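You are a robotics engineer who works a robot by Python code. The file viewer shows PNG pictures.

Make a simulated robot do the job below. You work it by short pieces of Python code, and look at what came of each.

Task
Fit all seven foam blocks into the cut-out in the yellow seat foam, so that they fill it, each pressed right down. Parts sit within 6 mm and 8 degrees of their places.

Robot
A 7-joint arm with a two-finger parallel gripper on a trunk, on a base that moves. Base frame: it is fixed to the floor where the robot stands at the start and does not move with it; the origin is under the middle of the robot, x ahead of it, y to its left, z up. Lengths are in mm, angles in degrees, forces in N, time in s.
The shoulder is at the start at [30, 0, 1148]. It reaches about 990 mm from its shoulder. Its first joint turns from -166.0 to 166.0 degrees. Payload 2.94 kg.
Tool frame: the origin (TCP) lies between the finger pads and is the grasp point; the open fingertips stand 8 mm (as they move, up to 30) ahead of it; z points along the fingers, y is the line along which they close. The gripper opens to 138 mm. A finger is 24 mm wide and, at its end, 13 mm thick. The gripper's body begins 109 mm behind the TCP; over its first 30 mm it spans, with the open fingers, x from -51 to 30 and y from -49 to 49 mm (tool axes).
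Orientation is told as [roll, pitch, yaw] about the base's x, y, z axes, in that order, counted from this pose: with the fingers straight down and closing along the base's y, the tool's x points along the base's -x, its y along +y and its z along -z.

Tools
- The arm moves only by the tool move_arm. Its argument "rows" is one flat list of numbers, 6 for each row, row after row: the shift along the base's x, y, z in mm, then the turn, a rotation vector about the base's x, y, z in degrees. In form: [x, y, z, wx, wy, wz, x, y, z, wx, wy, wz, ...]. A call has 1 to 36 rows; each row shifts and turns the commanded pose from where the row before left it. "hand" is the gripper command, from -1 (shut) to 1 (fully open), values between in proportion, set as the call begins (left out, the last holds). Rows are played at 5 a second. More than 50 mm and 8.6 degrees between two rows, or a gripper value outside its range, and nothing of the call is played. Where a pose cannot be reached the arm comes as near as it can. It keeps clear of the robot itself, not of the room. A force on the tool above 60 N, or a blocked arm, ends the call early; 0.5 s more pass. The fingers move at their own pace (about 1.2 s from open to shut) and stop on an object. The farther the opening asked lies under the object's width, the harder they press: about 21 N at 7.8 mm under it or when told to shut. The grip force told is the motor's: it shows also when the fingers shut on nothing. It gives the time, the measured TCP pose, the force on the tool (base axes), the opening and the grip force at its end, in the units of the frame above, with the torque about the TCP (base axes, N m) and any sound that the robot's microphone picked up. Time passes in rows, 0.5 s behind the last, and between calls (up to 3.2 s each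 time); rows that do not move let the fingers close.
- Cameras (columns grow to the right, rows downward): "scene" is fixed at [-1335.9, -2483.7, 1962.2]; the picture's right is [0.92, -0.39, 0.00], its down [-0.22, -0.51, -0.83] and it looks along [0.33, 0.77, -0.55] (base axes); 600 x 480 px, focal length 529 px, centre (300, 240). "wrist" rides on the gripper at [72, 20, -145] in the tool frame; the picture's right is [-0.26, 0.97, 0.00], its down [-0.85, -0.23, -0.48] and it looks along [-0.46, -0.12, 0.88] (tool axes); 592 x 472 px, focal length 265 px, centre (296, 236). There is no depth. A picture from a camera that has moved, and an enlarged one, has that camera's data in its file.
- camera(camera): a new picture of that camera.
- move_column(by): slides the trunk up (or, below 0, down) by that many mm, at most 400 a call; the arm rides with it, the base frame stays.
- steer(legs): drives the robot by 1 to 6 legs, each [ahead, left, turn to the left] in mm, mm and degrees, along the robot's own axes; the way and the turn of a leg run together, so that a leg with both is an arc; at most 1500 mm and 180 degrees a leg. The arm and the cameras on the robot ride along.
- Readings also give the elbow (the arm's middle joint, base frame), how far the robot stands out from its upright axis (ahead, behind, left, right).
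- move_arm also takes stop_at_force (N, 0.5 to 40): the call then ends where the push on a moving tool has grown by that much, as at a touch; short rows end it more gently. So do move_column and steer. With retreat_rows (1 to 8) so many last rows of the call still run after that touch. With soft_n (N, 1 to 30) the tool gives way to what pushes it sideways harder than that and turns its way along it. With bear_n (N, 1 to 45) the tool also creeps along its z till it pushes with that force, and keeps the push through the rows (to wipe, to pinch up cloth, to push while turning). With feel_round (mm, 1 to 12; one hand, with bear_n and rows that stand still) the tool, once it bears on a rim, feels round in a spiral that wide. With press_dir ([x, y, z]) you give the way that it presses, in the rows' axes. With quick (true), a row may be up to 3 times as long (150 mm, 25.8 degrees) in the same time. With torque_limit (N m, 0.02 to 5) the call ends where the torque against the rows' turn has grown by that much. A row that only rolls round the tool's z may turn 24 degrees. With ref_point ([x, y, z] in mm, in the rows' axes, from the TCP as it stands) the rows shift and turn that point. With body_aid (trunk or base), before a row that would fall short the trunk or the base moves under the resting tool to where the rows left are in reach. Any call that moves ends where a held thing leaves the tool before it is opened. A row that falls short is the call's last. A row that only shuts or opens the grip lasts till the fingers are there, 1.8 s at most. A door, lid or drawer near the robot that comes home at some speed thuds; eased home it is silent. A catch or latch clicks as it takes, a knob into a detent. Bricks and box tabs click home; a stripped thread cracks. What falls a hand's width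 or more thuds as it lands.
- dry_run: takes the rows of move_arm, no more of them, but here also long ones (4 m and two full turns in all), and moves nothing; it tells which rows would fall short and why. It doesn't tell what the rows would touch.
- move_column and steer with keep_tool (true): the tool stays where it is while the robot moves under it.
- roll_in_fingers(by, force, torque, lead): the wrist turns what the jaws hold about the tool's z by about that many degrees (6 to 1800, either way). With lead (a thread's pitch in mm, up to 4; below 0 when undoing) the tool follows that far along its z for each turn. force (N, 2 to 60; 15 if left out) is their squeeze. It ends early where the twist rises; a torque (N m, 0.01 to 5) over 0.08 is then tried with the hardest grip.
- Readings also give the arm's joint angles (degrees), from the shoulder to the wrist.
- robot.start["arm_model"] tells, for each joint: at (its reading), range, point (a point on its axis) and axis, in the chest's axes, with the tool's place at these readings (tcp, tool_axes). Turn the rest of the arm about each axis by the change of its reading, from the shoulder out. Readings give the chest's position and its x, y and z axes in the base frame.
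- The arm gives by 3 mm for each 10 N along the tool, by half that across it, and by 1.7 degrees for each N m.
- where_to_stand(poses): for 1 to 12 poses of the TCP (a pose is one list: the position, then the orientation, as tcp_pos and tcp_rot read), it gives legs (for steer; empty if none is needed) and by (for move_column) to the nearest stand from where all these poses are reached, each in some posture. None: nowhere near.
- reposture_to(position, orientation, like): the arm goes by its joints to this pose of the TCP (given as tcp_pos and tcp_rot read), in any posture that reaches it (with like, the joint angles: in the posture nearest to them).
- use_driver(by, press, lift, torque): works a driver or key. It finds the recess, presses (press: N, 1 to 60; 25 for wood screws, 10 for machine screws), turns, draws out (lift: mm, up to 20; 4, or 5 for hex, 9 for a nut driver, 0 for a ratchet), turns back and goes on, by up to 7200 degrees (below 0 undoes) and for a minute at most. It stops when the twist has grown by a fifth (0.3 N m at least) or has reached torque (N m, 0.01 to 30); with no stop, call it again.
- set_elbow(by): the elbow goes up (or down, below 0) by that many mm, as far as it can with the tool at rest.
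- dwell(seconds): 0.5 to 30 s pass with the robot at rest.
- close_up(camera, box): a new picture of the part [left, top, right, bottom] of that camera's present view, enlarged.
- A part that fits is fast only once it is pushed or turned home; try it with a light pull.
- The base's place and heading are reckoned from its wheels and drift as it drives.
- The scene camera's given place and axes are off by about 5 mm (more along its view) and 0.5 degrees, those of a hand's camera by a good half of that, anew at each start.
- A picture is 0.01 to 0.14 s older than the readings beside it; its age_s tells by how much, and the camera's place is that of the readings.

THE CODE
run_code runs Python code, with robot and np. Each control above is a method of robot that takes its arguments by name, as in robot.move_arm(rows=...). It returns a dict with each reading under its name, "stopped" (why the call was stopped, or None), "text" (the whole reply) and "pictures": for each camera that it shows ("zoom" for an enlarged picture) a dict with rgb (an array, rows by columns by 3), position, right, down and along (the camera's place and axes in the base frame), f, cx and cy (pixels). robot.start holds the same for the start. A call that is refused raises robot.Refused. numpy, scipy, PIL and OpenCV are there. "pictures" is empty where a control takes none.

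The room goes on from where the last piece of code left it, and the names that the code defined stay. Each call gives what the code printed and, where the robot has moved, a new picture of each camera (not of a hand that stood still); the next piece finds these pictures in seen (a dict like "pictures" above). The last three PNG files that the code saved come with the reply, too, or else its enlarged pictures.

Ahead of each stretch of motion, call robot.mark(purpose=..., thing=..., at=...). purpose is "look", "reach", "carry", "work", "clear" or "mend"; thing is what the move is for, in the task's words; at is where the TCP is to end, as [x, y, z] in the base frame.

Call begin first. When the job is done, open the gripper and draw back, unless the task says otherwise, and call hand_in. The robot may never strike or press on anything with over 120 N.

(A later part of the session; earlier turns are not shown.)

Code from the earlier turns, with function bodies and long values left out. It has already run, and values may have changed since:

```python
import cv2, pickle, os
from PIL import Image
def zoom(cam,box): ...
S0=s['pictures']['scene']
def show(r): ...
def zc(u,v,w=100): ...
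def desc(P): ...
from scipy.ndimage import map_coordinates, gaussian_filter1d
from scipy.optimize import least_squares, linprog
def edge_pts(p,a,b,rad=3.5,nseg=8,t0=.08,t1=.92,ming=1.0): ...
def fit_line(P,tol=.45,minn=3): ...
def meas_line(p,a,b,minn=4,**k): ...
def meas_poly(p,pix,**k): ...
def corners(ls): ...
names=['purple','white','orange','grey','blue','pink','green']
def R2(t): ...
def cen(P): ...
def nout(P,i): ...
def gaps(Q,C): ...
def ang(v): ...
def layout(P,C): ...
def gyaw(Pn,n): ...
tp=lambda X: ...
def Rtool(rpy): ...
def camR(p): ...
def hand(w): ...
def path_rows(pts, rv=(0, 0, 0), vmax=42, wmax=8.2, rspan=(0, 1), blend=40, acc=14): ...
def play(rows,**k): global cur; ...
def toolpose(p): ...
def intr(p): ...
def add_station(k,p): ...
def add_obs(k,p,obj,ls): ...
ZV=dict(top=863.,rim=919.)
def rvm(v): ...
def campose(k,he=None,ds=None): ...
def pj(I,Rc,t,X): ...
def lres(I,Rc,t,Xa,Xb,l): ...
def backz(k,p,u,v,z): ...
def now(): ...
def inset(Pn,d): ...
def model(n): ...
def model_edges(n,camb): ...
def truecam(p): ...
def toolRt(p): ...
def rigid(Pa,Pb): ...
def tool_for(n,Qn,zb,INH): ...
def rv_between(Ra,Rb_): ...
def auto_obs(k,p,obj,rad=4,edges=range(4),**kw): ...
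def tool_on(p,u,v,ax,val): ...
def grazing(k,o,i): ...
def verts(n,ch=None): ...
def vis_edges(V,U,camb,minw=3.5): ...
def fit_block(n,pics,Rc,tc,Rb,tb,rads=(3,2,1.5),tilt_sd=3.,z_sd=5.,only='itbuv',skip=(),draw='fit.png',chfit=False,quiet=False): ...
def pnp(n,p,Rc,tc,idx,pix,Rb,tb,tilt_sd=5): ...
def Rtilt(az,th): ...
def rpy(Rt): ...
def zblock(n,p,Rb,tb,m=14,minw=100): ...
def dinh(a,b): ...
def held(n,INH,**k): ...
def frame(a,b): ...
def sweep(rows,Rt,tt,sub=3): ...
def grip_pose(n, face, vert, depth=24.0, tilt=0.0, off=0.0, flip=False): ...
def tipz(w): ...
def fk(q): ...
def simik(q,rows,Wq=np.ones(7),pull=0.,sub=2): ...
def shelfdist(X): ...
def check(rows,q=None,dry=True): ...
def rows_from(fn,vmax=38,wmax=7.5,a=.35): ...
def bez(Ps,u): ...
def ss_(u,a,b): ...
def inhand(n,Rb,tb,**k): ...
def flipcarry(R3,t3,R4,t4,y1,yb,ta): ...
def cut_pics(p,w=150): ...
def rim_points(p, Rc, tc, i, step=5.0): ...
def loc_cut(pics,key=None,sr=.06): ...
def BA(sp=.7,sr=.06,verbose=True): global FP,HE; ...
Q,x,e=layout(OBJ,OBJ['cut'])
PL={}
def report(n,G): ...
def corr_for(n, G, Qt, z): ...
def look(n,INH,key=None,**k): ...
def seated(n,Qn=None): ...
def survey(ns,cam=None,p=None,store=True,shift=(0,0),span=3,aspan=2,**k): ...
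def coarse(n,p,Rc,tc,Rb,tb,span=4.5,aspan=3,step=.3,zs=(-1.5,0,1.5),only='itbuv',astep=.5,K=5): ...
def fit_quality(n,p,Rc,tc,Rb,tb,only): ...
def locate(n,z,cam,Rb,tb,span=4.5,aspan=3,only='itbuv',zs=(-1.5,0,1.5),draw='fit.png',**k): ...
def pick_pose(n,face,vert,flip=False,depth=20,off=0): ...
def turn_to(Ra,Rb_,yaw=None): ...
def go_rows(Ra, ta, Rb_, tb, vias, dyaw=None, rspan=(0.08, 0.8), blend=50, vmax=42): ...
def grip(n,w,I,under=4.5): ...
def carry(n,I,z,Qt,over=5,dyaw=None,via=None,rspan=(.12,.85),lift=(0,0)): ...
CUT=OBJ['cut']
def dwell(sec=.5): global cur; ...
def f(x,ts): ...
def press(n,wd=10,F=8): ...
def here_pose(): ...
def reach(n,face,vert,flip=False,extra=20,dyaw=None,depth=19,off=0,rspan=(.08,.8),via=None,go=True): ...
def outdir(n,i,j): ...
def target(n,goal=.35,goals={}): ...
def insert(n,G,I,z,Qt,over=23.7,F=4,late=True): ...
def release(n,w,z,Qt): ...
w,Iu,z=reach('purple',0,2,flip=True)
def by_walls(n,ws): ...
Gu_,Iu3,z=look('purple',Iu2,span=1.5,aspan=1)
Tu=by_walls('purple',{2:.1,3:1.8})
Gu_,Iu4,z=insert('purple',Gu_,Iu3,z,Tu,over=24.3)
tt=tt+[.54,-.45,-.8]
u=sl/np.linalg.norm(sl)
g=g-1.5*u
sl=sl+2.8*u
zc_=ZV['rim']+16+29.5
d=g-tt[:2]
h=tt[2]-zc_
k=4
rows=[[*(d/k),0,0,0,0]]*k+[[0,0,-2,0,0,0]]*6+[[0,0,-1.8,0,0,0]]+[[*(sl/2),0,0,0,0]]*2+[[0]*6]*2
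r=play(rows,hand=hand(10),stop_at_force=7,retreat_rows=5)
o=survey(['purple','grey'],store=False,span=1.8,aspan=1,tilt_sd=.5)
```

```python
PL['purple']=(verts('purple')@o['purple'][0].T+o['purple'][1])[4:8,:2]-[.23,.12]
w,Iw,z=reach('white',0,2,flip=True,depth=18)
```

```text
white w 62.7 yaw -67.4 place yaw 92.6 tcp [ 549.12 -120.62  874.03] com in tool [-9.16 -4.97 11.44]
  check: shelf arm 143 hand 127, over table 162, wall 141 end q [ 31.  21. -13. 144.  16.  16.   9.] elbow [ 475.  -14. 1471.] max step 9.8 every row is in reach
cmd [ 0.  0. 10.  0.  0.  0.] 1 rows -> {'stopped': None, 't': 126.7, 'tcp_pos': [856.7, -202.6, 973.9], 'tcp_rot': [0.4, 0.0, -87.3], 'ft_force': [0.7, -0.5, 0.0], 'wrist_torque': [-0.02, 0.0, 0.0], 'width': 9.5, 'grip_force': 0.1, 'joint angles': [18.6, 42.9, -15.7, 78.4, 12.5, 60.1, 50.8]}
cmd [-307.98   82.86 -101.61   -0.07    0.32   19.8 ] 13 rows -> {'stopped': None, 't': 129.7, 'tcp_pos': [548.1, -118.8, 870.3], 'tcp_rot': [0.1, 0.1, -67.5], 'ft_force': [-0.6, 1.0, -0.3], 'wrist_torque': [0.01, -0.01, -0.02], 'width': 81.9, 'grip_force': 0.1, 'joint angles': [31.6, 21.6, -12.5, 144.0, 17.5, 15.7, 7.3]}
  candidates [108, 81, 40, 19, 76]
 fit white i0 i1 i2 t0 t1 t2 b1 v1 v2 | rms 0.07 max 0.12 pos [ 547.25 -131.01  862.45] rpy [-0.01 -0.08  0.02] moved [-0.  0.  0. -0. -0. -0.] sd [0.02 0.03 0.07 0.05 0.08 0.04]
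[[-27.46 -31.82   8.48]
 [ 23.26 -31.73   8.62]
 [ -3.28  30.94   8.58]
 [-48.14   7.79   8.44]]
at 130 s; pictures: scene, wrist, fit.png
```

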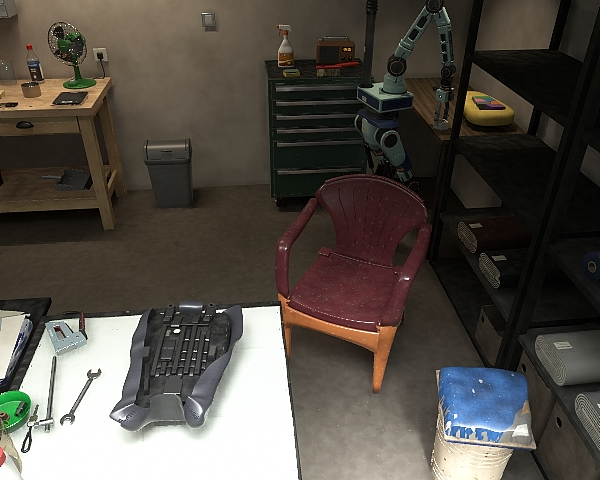

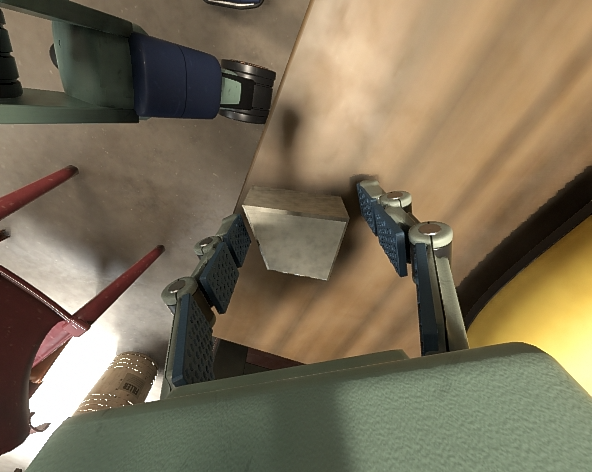

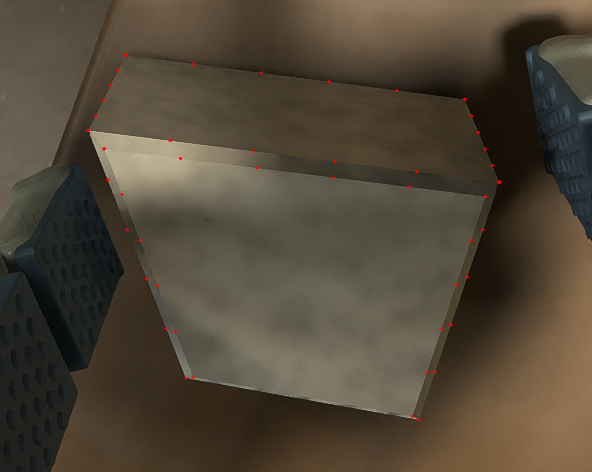

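```python
Gw,Iw2,z=grip('white',w,Iw)
Tw=target('white',1.35,goals={'wall3':1.4,'grey':2.8})
carry('white',Iw2,z,Tw,over=22,rspan=(.08,.88),lift=(20,-6))
Gw,Iw3,z=look('white',Iw2,span=1.5,aspan=1)
o=survey(['purple','orange'],cam=look.cam,p=look.p,store=False,span=2.1,aspan=1.5,tilt_sd=.5)
for n in o: print(n,o[n][1]-seated(n)[1])
```

```text
cmd [0. 0. 0. 0. 0. 0.] 1 rows -> {'stopped': None, 't': 131.0, 'tcp_pos': [548.4, -118.2, 871.4], 'tcp_rot': [0.1, 0.1, -67.5], 'ft_force': [-0.3, -0.8, 0.2], 'wrist_torque': [0.03, 0.0, -0.02], 'width': 63.0, 'grip_force': 10.0, 'joint angles': [31.4, 21.6, -12.5, 144.0, 17.5, 15.7, 7.5]}
  candidates [98, 79, 76, 74, 72]
 fit white i0 i1 i2 t0 t1 t2 b1 v1 v2 | rms 0.12 max 0.45 pos [ 549.5  -131.89  861.9 ] rpy [ 0.23 -0.07  0.19] moved [-0. -0.  0.  0. -0. -0.] sd [0.02 0.04 0.07 0.05 0.08 0.04]
  in-hand shift [-0.99  0.53 -0.02] turn [-0.08  0.25 -0.21]
  tool [ 548.84 -117.7   870.45] [  0.1    0.1  -67.34]
[[-28.551139999091927, -31.23810107578923, 8.556833486057934], [22.173431575551845, -31.32963239151704, 8.480344575049324], [-4.136171307985942, 31.43463263831751, 8.468060918754954], [-49.08274438514701, 8.455871331263253, 8.554940565714302]]
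  target [ 0.87  0.55 -0.09] {'white/wall3': [1.37, 1.44], 'white/wall0': [1.1, 1.22], 'white/purple': [1.14, 1.12], 'white/grey': [2.88, 2.92]}
  check: shelf arm 137 hand 86, over table 164, wall 212 end q [  32.   31.    2.   94.   -1.   55. -122.] elbow [ 522.  -38. 1439.] max step 7.7 every row is in reach
  to [ 786.89 -191.64  994.3 ] [-0.05 -0.09 92.38]
cmd [238.27 -73.69 123.37   0.19  -0.14 159.72] 24 rows -> {'stopped': None, 't': 136.2, 'tcp_pos': [788.4, -192.1, 994.5], 'tcp_rot': [-0.4, 0.2, 92.0], 'ft_force': [-1.1, 0.8, -2.1], 'wrist_torque': [0.01, -0.02, 0.01], 'width': 63.0, 'grip_force': 10.2, 'joint angles': [32.5, 30.9, 2.1, 94.2, -1.3, 54.5, -122.1]}
 rim [(3, 22), (3, 13)] res px rms 0.05 max 0.08 cam corr [ 0.05  0.14  0.04  0.   -0.    0.03]
  candidates [95, 71, 69, 26, 65]
 fit white i0 i1 i2 t0 t1 t2 b1 v1 v2 | rms 0.24 max 0.77 pos [ 793.71 -179.    986.13] rpy [  0.25   0.48 159.74] moved [ 0.01  0.02 -0.04 -0.   -0.04 -0.01] sd [0.02 0.04 0.08 0.06 0.08 0.04]
  lowest over rim 22.0, top outline over seated 52.3, lean [-0.36  0.4 ] off nominal [ 3.62 -0.66] yaw -0.26
  gaps {'white/wall3': [1.08, 1.35], 'white/wall0': [4.03, 4.29], 'white/purple': [-1.59, -1.47], 'white/grey': [2.74, 2.91]}
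  in-hand shift [-0.02 -0.02  0.05] turn [0.04 0.05 0.02]
  tool [ 789.31 -192.53  994.72] [-0.36  0.28 92.23]
  candidates [68, 67, 61, 60, 59]
 fit purple i1 i2 i3 t1 t2 t3 | rms 0.08 max 0.16 pos [ 857.78 -203.05  933.05] rpy [ -0.     0.09 -12.34] moved [ 0.01 -0.   -0.    0.01  0.01  0.01] sd [0.32 0.08 0.45 0.27 0.22 0.11]
  lowest over rim -30.8, top outline over seated -0.8, lean [ 0.09 -0.02] off nominal [1.67 0.43] yaw 0.05
  gaps {'purple/wall3': [1.63, 1.55], 'purple/wall2': [-0.98, -0.97], 'orange/purple': [1.32, 2.59], 'grey.v/purple': [2.7], 'purple.v/grey': [2.73]}
  candidates [49, 47, 45, 49, 42]
 fit orange i2 i3 t0 t2 t3 | rms 0.14 max 0.29 pos [ 885.09 -160.79  930.25] rpy [ -0.16   0.2  -72.52] moved [-0.02 -0.02  0.05  0.06  0.04  0.03] sd [0.12 0.13 0.23 0.21 0.19 0.09]
  lowest over rim -33.7, top outline over seated -3.6, lean [ 0.21 -0.15] off nominal [3.08 2.84] yaw -0.98
  gaps {'orange/wall2': [-2.41, -1.29], 'grey/orange': [2.98, 2.12], 'orange/purple': [3.57, 4.48], 'orange/blue': [-1.04, -0.43]}
  tool [ 789.31 -192.53  994.72] [-0.36  0.28 92.21]
purple [ 0.88 -0.24 -0.76]
orange [ 2.58  0.88 -3.56]
at 136 s; pictures: scene, wrist, fit.png, s0.png, s1.png
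```

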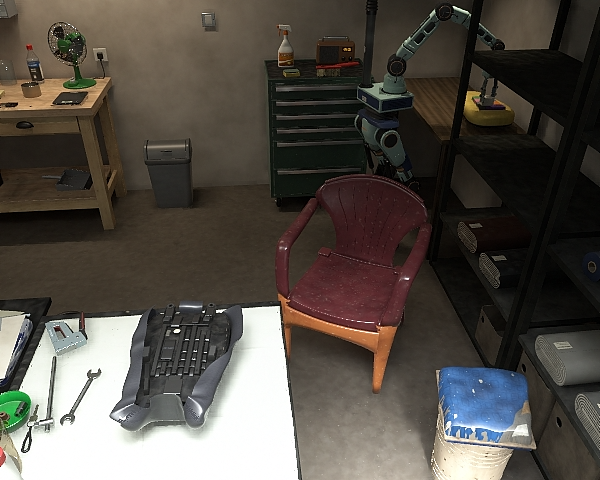

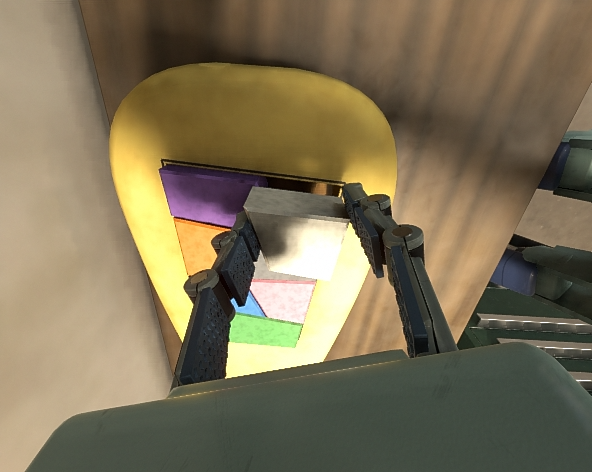

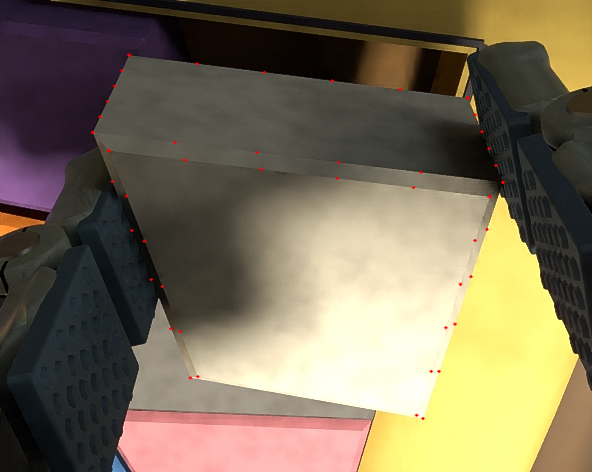

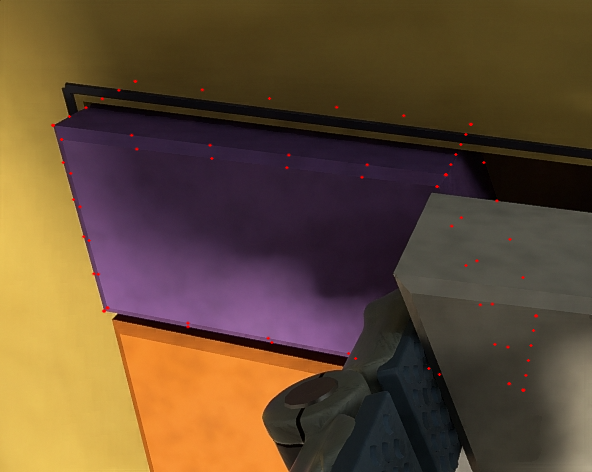

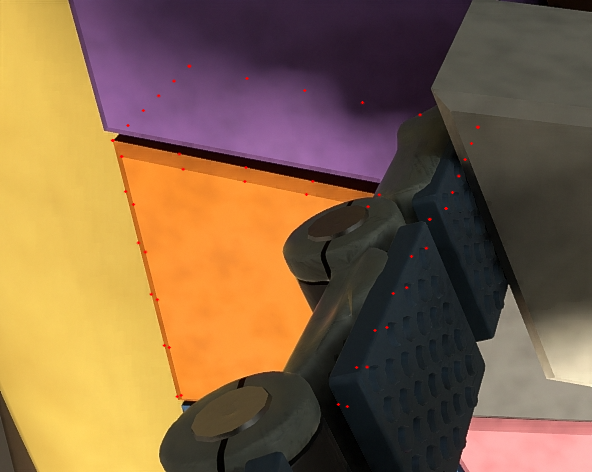

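```python
Xc=np.c_[CUT,[ZV['rim']]*4]
def corner_fix(cam,p,show=True):
    U=pj(intr(p),*cam,Xc);zs=[zc(*U[0],100),zc(*U[3],100)];ob=[(intr(b[0]),Xc[b[1]],Xc[(b[1]+1)%4],b[2]) for b in loc_cut.ob]
    e0=(Xc[1]-Xc[0])/np.linalg.norm(Xc[1]-Xc[0]);n0=np.r_[nout(CUT,0),0];ss=np.arange(-4,6,.05);im=zs[0]['rgb'].astype(float)[...,:2].mean(2)
    Uq=pj(intr(zs[0]),*cam,Xc[0]+np.linspace(1.5,6,25)[:,None,None]*e0+ss[None,:,None]*n0);pr=map_coordinates(im,[Uq[...,1]-.5,Uq[...,0]-.5],order=1).mean(0)
    g=gaussian_filter1d(pr,2.5,order=1);g[np.abs(ss)>2.2]=0;sr=ss[g.argmax()];print('  wall 0 rim seen at',round(sr,2),pr[::10].round(0))
    ob.append((intr(zs[0]),Xc[0],Xc[1],pj(intr(zs[0]),*cam,[Xc[0]+k*e0+sr*n0 for k in(2,6)])))
    Xp=np.c_[PL['purple'],[ZV['rim']+14]*4];zp=zblock('purple',p,*seated('purple'));Gq=locate('purple',zp,cam,*seated('purple'),only='it',span=2.1,aspan=.5,tilt_sd=.1,draw=None,quiet=True);Xq=(verts('purple')@Gq[0].T+Gq[1])[4:8]
    ob.append((intr(zp),Xp[2],Xp[3],pj(intr(zp),*cam,Xq[[2,3]])))
    Rc,tc=truecam(p)
    o=least_squares(lambda x:np.r_[np.concatenate([lres(I,rvm(x[3:])@Rc,tc+x[:3],a,b,l) for I,a,b,l in ob])/.4,x/[1.5,1.5,1.5,.06,.06,.1]],np.zeros(6))
    print('  corr',o.x,'res',o.fun[:-6]*.4);cam2=(rvm(o.x[3:])@Rc,tc+o.x[:3])
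    if show:
        ims=[]
        for zz in zs:
            im=(255*(zz['rgb']/255)**.6).astype(np.uint8)
            for i in(0,2,3):
                for s_ in np.linspace(0,1,50):
                    u=pj(intr(zz),*cam2,Xc[i]+(Xc[(i+1)%4]-Xc[i])*s_)-.5;cv2.circle(im,(int(u[0]*8),int(u[1]*8)),7,(255,0,0),-1,cv2.LINE_AA,3)
            ims.append(im)
        Image.fromarray(np.hstack(ims)).save('a.png')
    return cam2
def regauge(G,cam,cam2): dR=cam2[0]@cam[0].T;return dR@G[0],cam2[1]+dR@(G[1]-cam[1])
cam2=corner_fix(look.cam,look.p);Gw2=regauge(Gw,look.cam,cam2);X=report('white',Gw2)
```

```text
wall 0 rim seen at -0.75 [ 35.  36.  35.  35.  36.  39.  39. 178. 147. 108.  36.  35.  33.  35.
  31.  32.  35.  36.  36.  38.]
  candidates []
Traceback (most recent call last):
  File "code78", line 24, in <module>
    cam2=corner_fix(look.cam,look.p);Gw2=regauge(Gw,look.cam,cam2);X=report('white',Gw2)
  File "code78", line 8, in corner_fix
    Xp=np.c_[PL['purple'],[ZV['rim']+14]*4];zp=zblock('purple',p,*seated('purple'));Gq=locate('purple',zp,cam,*seated('purple'),only='it',span=2.1,aspan=.5,tilt_sd=.1,draw=None,quiet=True);Xq=(verts('purple')@Gq[0].T+Gq[1])[4:8]
                                                                                       ~~~~~~^^^^^^^^^^^^^^^^^^^^^^^^^^^^^^^^^^^^^^^^^^^^^^^^^^^^^^^^^^^^^^^^^^^^^^^^^^^^^^^^^^^^^^^^^^^^^^^
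  File "code46", line 37, in locate
    print('  candidates',[round(float(a[0])) for a in res]);G=max(res,key=lambda a:a[0])[1]
                                                              ~~~^^^^^^^^^^^^^^^^^^^^^^^
ValueError: max() iterable argument is empty
at 136 s; pictures: 485_zoom.png, 486_zoom.png, 487_zoom.png
```

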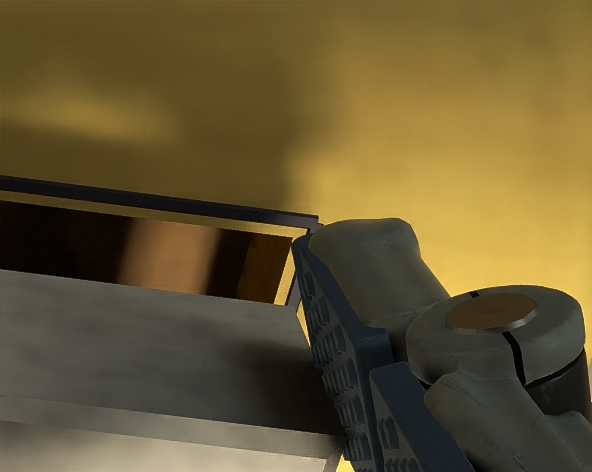

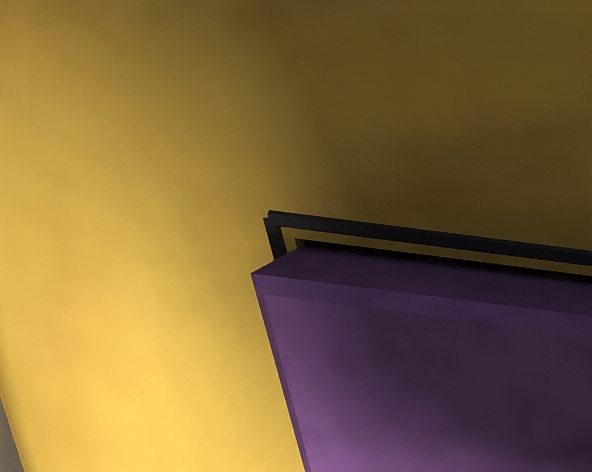

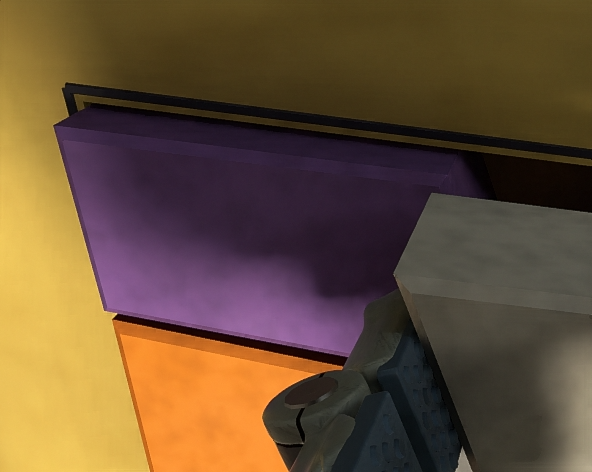

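```python
_locate=locate
def locate(*a,**k): k.pop('quiet',None);return _locate(*a,**k)
cam2=corner_fix(look.cam,look.p);Gw2=regauge(Gw,look.cam,cam2);X=report('white',Gw2);print(corr_for('white',Gw2,Tw,z))
```

```text
wall 0 rim seen at -0.75 [ 30.  30.  30.  30.  30.  33.  33. 157. 129.  94.  30.  30.  28.  29.
  26.  27.  30.  31.  31.  32.]
  candidates [68, 67, 27, 41, 29]
 fit purple i1 i2 i3 t1 t2 t3 | rms 0.10 max 0.21 pos [ 857.75 -203.05  933.1 ] rpy [ -0.01   0.05 -12.37] moved [-0.   -0.01  0.02  0.    0.03  0.01] sd [0.18 0.06 0.29 0.09 0.1  0.05]
  corr [-0.64  0.25  0.38  0.01 -0.    0.02] res [-0.07 -0.04 -0.02  0.13  0.    0.01  0.26 -0.23]
  lowest over rim 22.4, top outline over seated 52.7, lean [-0.37  0.39] off nominal [ 2.95 -0.52] yaw -0.27
  gaps {'white/wall3': [0.97, 1.25], 'white/wall0': [3.36, 3.63], 'white/purple': [-0.94, -0.8], 'white/grey': [2.89, 3.07]}
[-1.73  0.73 -0.07  0.39  0.37  0.18]
at 136 s; pictures: a.png
```

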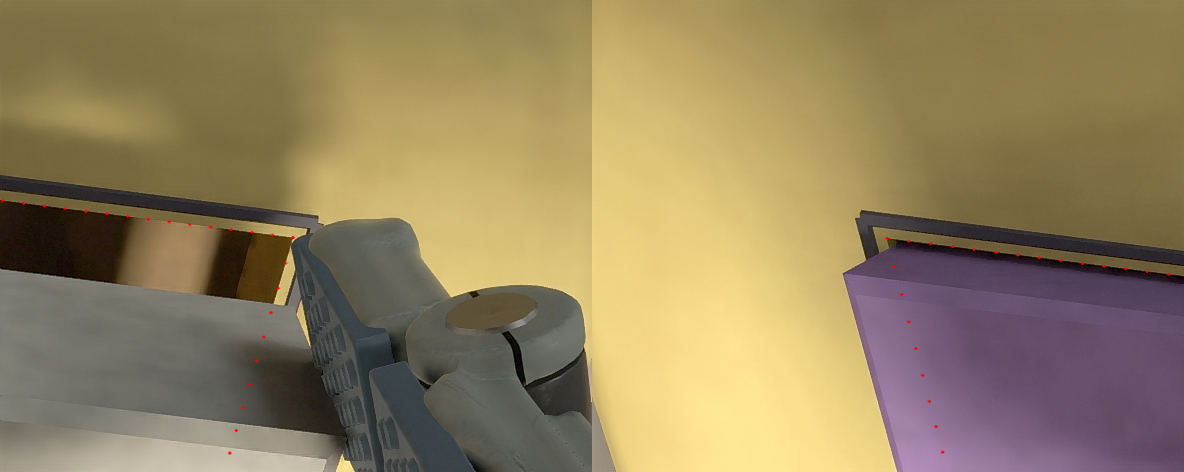

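```python
d=cen(Tw)-cen(X[8:12,:2]);print(d)
r=play([[*(d*.6),-2,0,0,0],[*(d*.4),-3.5,0,0,0]]+[[0,0,-4.2,0,0,0]]*3+[[0,0,-2,0,0,0],[0]*6,[0]*6],stop_at_force=4);print(r.get('mean force'))
Gw,Iw3,z=look('white',Iw2,span=1.5,aspan=1)
cam2=corner_fix(look.cam,look.p);Gw2=regauge(Gw,look.cam,cam2);X=report('white',Gw2)
```

```text
[-2.08  1.07]
cmd [ -2.08   1.07 -20.1    0.     0.     0.  ] 8 rows -> {'stopped': None, 't': 138.0, 'tcp_pos': [787.3, -191.1, 976.4], 'tcp_rot': [-0.1, 0.0, 92.1], 'ft_force': [-0.7, -0.8, -0.8], 'wrist_torque': [0.01, -0.02, -0.02], 'width': 63.0, 'grip_force': 9.2, 'joint angles': [32.5, 32.5, 2.1, 95.0, -1.5, 52.5, -122.0]}
[0.03, 0.2, 0.06]
 rim [(3, 19), (3, 15)] res px rms 0.02 max 0.02 cam corr [ 0.12  0.33  0.11  0.01  0.   -0.02]
  candidates [97, 33, 71, 26, 68]
 fit white i0 i1 i2 t0 t1 t2 b1 v1 v2 | rms 0.08 max 0.19 pos [ 792.58 -179.12  968.78] rpy [  0.21   0.06 159.71] moved [ 0.  0. -0.  0.  0.  0.] sd [0.02 0.03 0.07 0.06 0.08 0.04]
  lowest over rim 4.8, top outline over seated 35.0, lean [0.02 0.22] off nominal [ 2.23 -0.65] yaw -0.29
  gaps {'white/wall3': [0.58, 0.89], 'white/wall0': [2.74, 3.03], 'white/purple': [-0.21, -0.05], 'white/grey': [3.3, 3.5]}
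  in-hand shift [-0.   -0.01  0.02] turn [0.01 0.07 0.01]
  tool [ 788.19 -192.65  977.32] [-0.01  0.07 92.18]
  wall 0 rim seen at -1.45 [38. 37. 37. 38. 40. 53. 78. 79. 81. 33. 42. 31. 32. 30. 29. 28. 29. 30.
 34. 33.]
  candidates [56, 17, 23, 29, 27]
 fit purple i2 i3 t2 t3 | rms 0.07 max 0.14 pos [ 858.08 -204.22  936.05] rpy [  0.01   0.01 -12.38] moved [-0.11 -0.03  0.18  0.01  0.    0.  ] sd [1.81 0.41 2.79 0.09 0.09 0.06]
  corr [-1.38  1.47 -1.67  0.01  0.01 -0.02] res [-0.01  0.01 -0.03  0.01 -0.01 -0.01  0.21 -0.23]
  lowest over rim 3.1, top outline over seated 33.2, lean [0.03 0.21] off nominal [0.7  0.52] yaw -0.29
  gaps {'white/wall3': [1.15, 1.46], 'white/wall0': [0.87, 1.16], 'white/purple': [1.26, 1.42], 'white/grey': [2.88, 3.08]}
at 138 s; pictures: scene, wrist, fit.png, a.png
```

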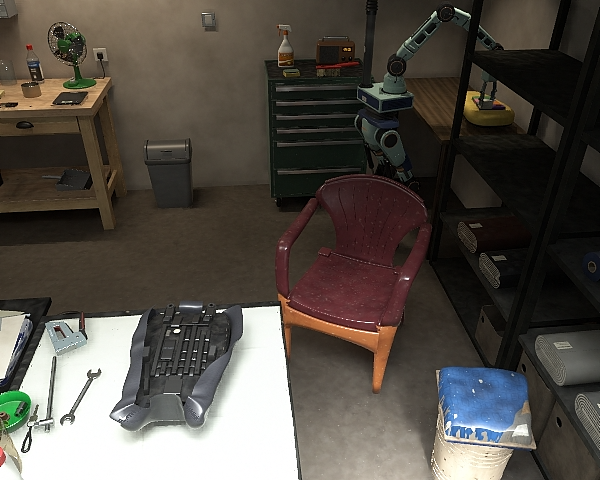

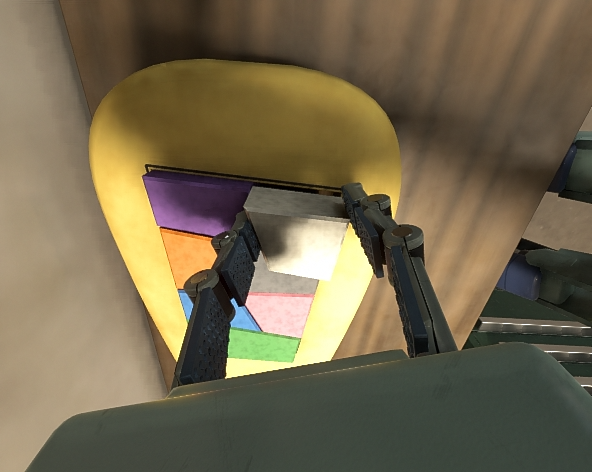

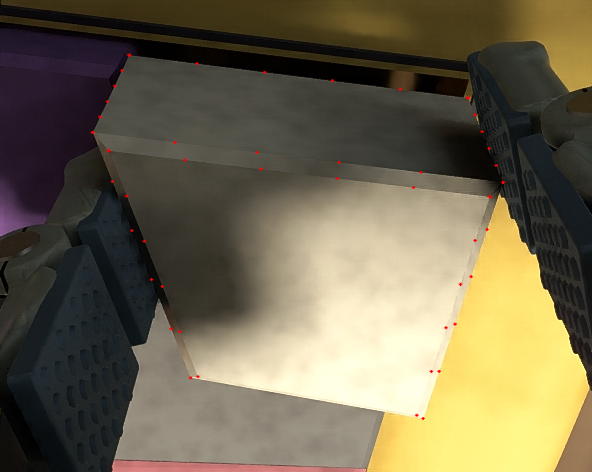

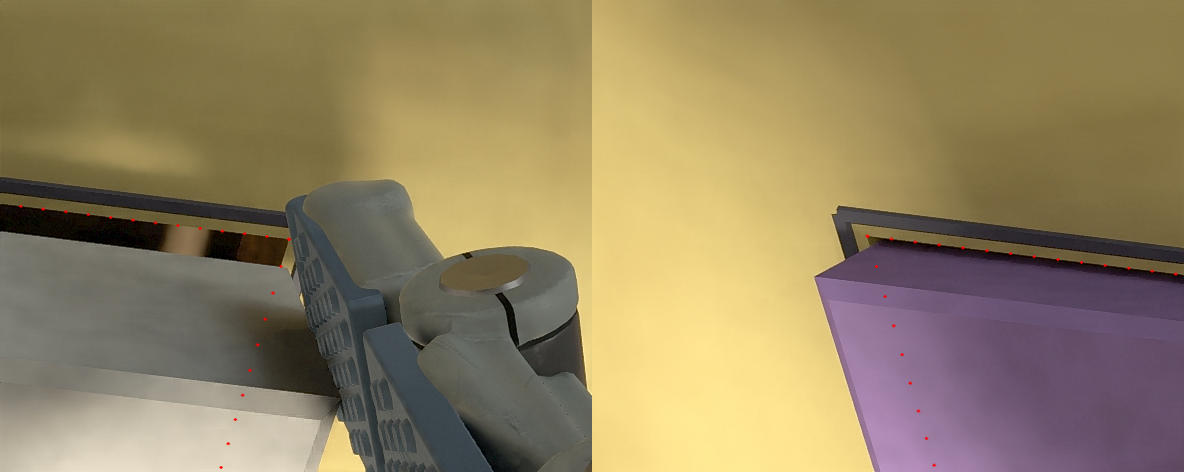

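```python
r=play([[0,0,-3.5,0,0,0],[0,0,-3.2,0,0,0],[0,0,-2,0,0,0],[0,0,-.7,0,0,0],[0]*6,[0]*6],stop_at_force=4);print(r.get('mean force'))
Gw,Iw3,z=look('white',Iw2,span=1.5,aspan=1)
```

```text
cmd [ 0.   0.  -9.4  0.   0.   0. ] 6 rows -> {'stopped': None, 't': 139.4, 'tcp_pos': [786.8, -191.4, 966.2], 'tcp_rot': [-0.1, 0.0, 92.1], 'ft_force': [0.9, 0.4, 0.7], 'wrist_torque': [0.02, -0.01, 0.04], 'width': 63.0, 'grip_force': 9.8, 'joint angles': [32.7, 33.2, 2.1, 95.6, -1.5, 51.2, -122.1]}
[0.22, 0.74, 0.92]
 rim [(3, 16), (3, 13)] res px rms 0.12 max 0.20 cam corr [ 0.25  0.88  0.25  0.01 -0.01  0.02]
  candidates [92, 72, 42, 68, 27]
 fit white i0 i1 i2 t0 t1 t2 b1 v1 v2 | rms 0.39 max 1.13 pos [ 791.71 -179.31  958.1 ] rpy [ -0.11   0.06 159.69] moved [ 0.   -0.03  0.03 -0.02  0.19  0.04] sd [0.03 0.05 0.09 0.1  0.16 0.06]
  lowest over rim -5.8, top outline over seated 24.3, lean [-0.1  -0.08] off nominal [ 1.44 -0.64] yaw -0.31
  gaps {'white/wall3': [0.31, 0.64], 'white/wall0': [2.01, 2.32], 'white/purple': [0.57, 0.74], 'white/grey': [3.62, 3.82]}
  in-hand shift [-0.02 -0.02 -0.05] turn [ 0.18 -0.21  0.02]
  tool [ 787.35 -192.89  966.56] [ 0.03  0.05 92.18]
at 139 s; pictures: scene, wrist, fit.png
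```

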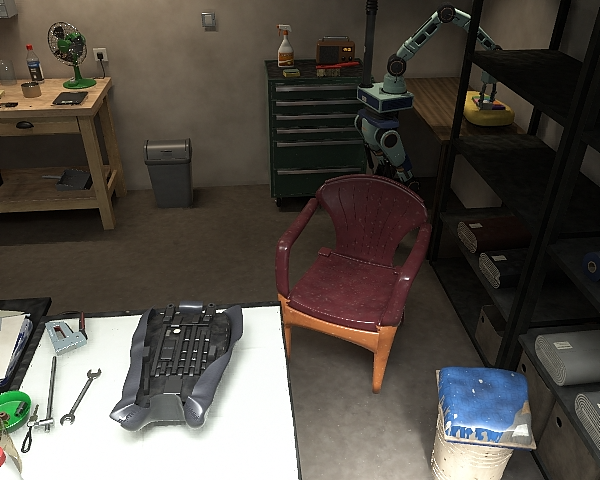

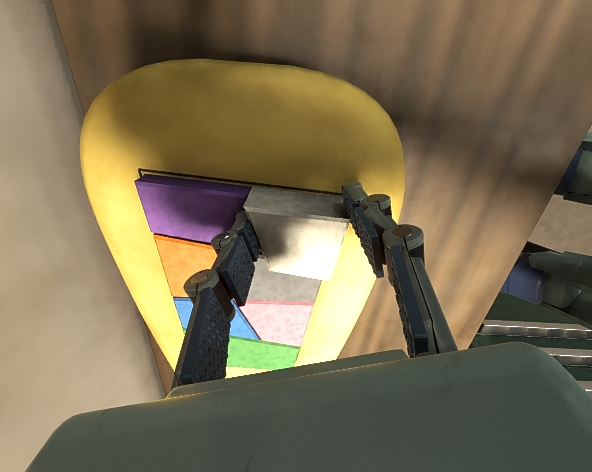

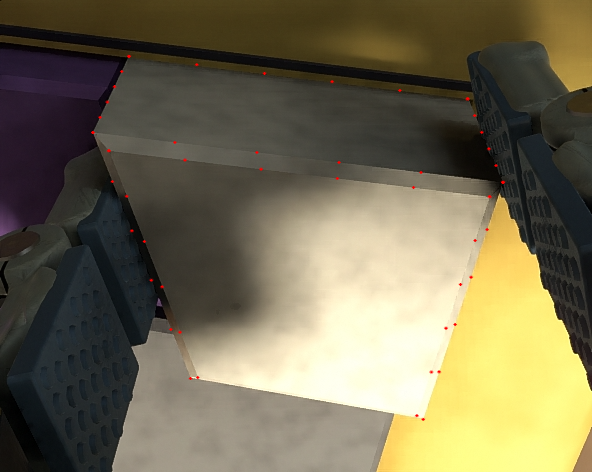

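```python
G=release('white',w,z,Tw)
```

```text
cmd [0. 0. 6. 0. 0. 0.] 5 rows -> {'stopped': None, 't': 141.3, 'tcp_pos': [785.6, -191.5, 971.9], 'tcp_rot': [-0.2, 0.0, 92.1], 'ft_force': [-0.8, 0.4, 0.4], 'wrist_torque': [0.0, -0.03, 0.0], 'width': 67.9, 'grip_force': 0.0, 'joint angles': [32.7, 32.8, 2.1, 95.4, -1.5, 51.8, -122.1]}
 rim [(3, 13)] res px rms 0.03 max 0.03 cam corr [ 0.1   0.27  0.09  0.   -0.    0.02]
  candidates [96, 42, 48, 79, 79]
 fit white i0 i1 i2 t0 t1 t2 | rms 0.09 max 0.14 pos [ 790.38 -179.74  935.28] rpy [  0.12   0.08 159.87] moved [-0. -0.  0. -0.  0. -0.] sd [0.03 0.07 0.12 0.21 0.24 0.06]
  lowest over rim -28.6, top outline over seated 1.5, lean [-0.03  0.14] off nominal [ 0.06 -1.21] yaw -0.13
  gaps {'white/wall3': [-0.59, -0.47], 'white/wall0': [1.07, 1.22], 'white/purple': [2.02, 2.04], 'white/grey': [4.8, 4.87]}
  tool [ 786.62 -193.08  971.73] [-0.01  0.13 92.16]
at 141 s; pictures: scene, wrist, s0.png
```

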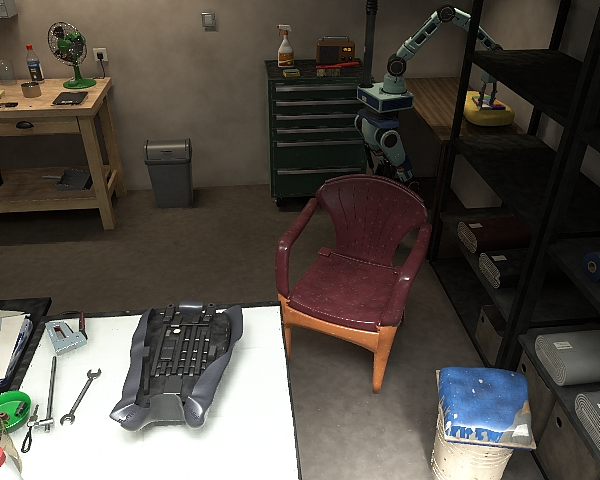

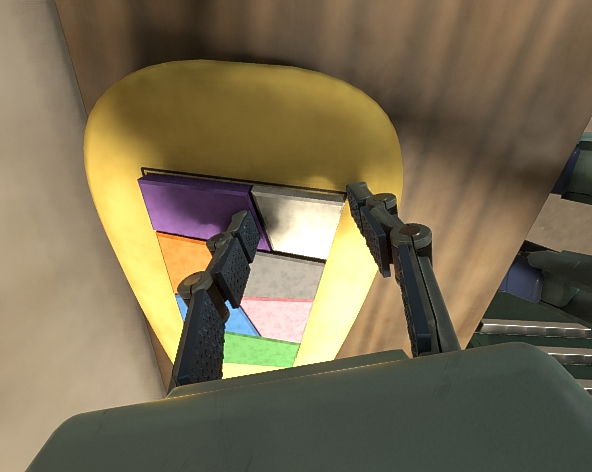

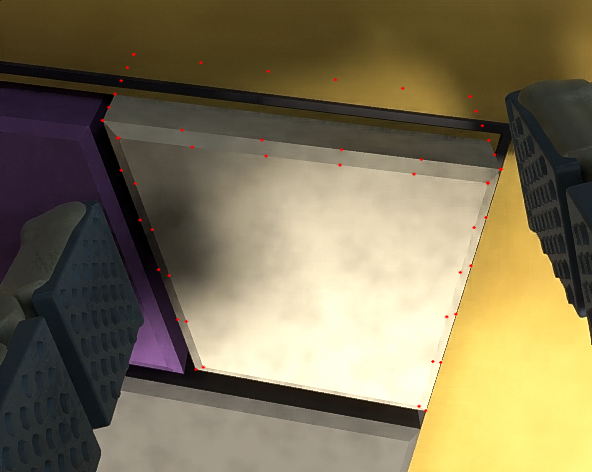

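```python
survey.tool=(survey.tool[0],survey.tool[1]-[0,0,1.2])
r=press('white')
Rt,tt=here_pose();tg=np.array([795,-100,1120.])
rows=path_rows([tt+[0,0,10],tt+[0,0,60],tg]);ok,_=check(np.vstack([[0,0,10,0,0,0],rows]));assert ok
robot.mark(purpose='clear',thing='foam blocks in the seat foam',at=tg.tolist())
play([[0,0,10,0,0,0]]);r=play(rows,hand=1)
pf=robot.camera(camera='wrist')['pictures']['wrist'];U=pj(intr(pf),*truecam(pf),np.r_[cen(CUT),930])
Zf=zc(*U,230);S9=zoom('scene',[455,76,525,132])
```

```text
cmd [  3.76  13.34 -12.22   0.     0.     0.  ] 9 rows -> {'stopped': "stopped in row 9: the force on the tool changed by as much as was asked; the commanded pose now lies on the row's line, as far along as the tool got", 't': 143.8, 'tcp_pos': [790.2, -177.0, 965.1], 'tcp_rot': [-0.2, 0.1, 92.1], 'ft_force': [0.9, -0.9, 1.8], 'wrist_torque': [0.02, 0.04, -0.04], 'width': 8.6, 'grip_force': 0.0, 'joint angles': [31.4, 32.9, 2.4, 96.3, -1.7, 50.6, -120.4]}
  check: shelf arm 149 hand 99, over table 260, wall 211 end q [  25.   19.    5.   91.   -2.   70. -112.] elbow [ 475.   17. 1478.] max step 4.0 every row is in reach
cmd [ 0.  0. 10.  0.  0.  0.] 1 rows -> {'stopped': None, 't': 144.3, 'tcp_pos': [789.8, -176.5, 976.5], 'tcp_rot': [-0.2, 0.1, 92.1], 'ft_force': [-0.9, -0.4, 0.2], 'wrist_torque': [-0.01, 0.0, -0.01], 'width': 9.4, 'grip_force': 0.1, 'joint angles': [31.4, 32.0, 2.5, 96.0, -1.7, 51.9, -120.4]}
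cmd [  5.15  78.66 145.53   0.     0.     0.  ] 7 rows -> {'stopped': None, 't': 146.1, 'tcp_pos': [796.4, -101.7, 1121.0], 'tcp_rot': [-0.3, 0.4, 92.0], 'ft_force': [-0.6, 0.4, 0.6], 'wrist_torque': [-0.03, -0.02, -0.02], 'width': 138.0, 'grip_force': 0.0, 'joint angles': [25.3, 18.6, 5.1, 91.4, -1.9, 69.8, -111.9]}
at 146 s; pictures: scene, wrist, 521_zoom.png, 522_zoom.png
```

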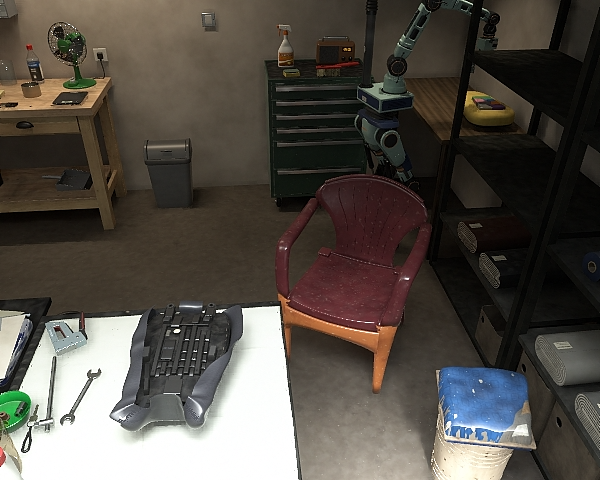

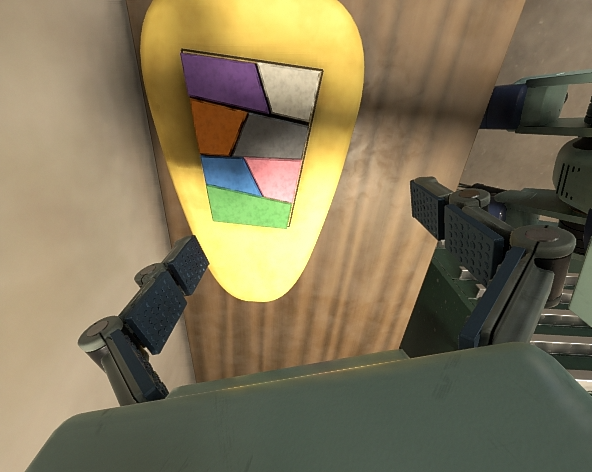

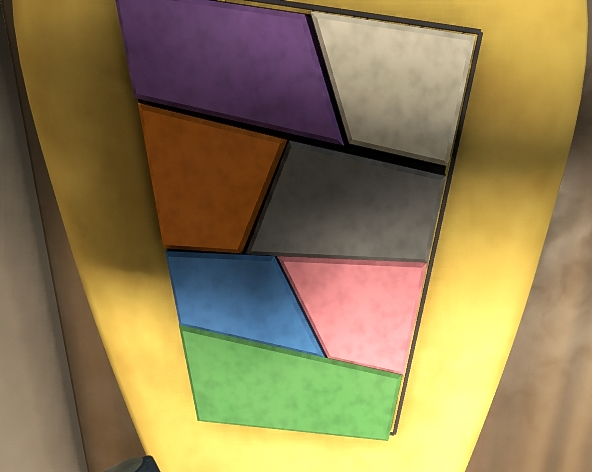

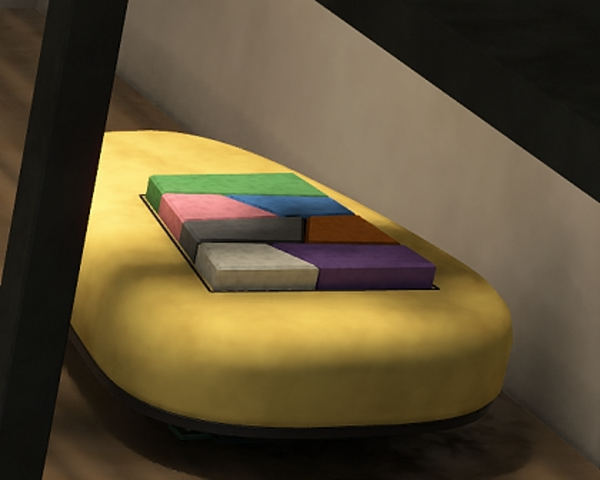

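```python
import io,contextlib
with contextlib.redirect_stdout(io.StringIO()): o=survey(names,span=2.1,aspan=1.5,tilt_sd=.7)
for n,G in o.items():
    X=(verts(n)@G[0].T+G[1])[4:8,:2];print(n,'offset %.1f mm, turn %.1f deg, height over seated %.1f mm, lean %.1f deg'%(np.linalg.norm(cen(X)-cen(Q[n])),rigid(Q[n],X),G[1][2]-ZV['rim']-14,np.degrees(np.linalg.norm(G[0][:2,2]))))
sc=robot.camera(camera='scene')['pictures']['scene'];Image.fromarray(np.hstack([S0['rgb'],sc['rgb']])).save('room.png')
```

```text
purple offset 1.1 mm, turn 0.1 deg, height over seated 0.2 mm, lean 0.4 deg
white offset 0.7 mm, turn -0.0 deg, height over seated 0.4 mm, lean 0.0 deg
orange offset 1.9 mm, turn -1.1 deg, height over seated 0.7 mm, lean 0.4 deg
grey offset 2.5 mm, turn 0.0 deg, height over seated 0.8 mm, lean 0.1 deg
blue offset 1.8 mm, turn 0.1 deg, height over seated 0.6 mm, lean 0.2 deg
pink offset 1.4 mm, turn 0.1 deg, height over seated 0.9 mm, lean 0.3 deg
green offset 0.5 mm, turn 0.2 deg, height over seated 1.6 mm, lean 0.6 deg
at 146 s; pictures: s1.png, s2.png, room.png
```

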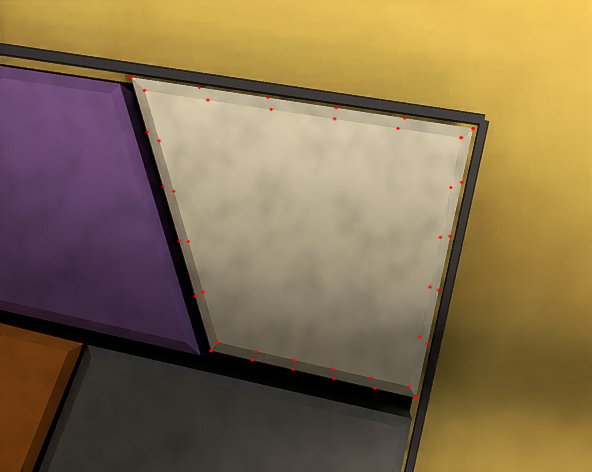

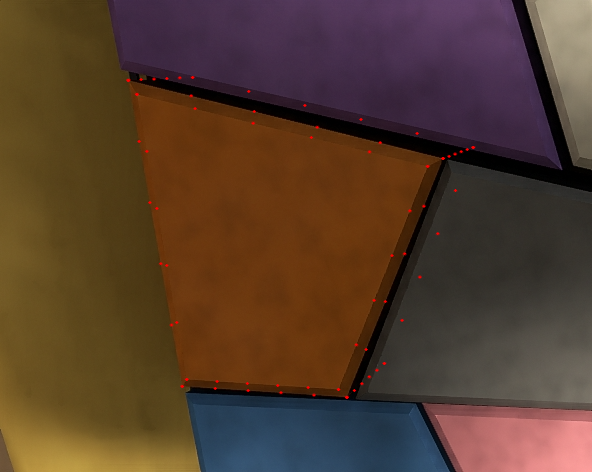

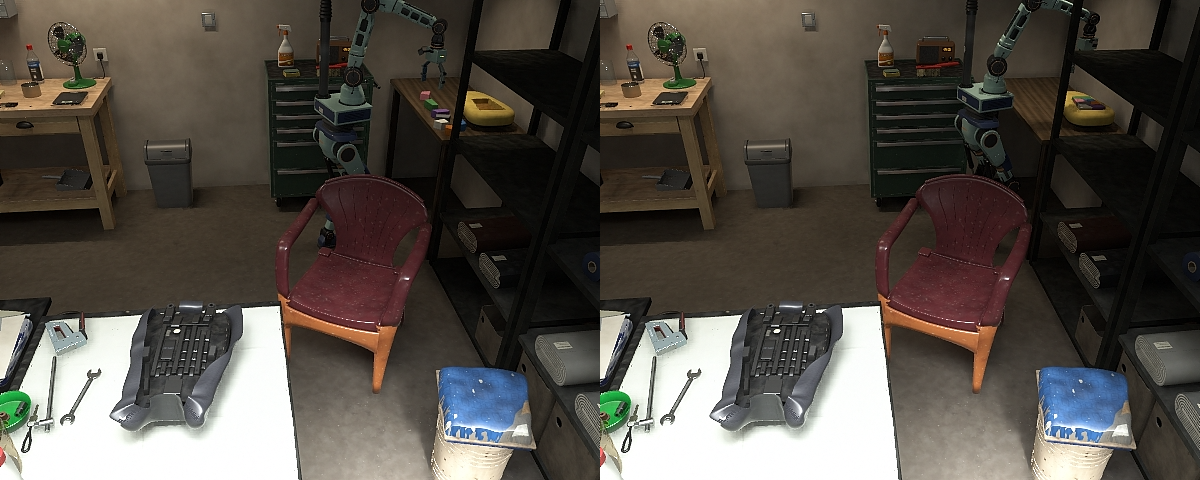

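Request:
hand_in()

```text
Handed in.
```

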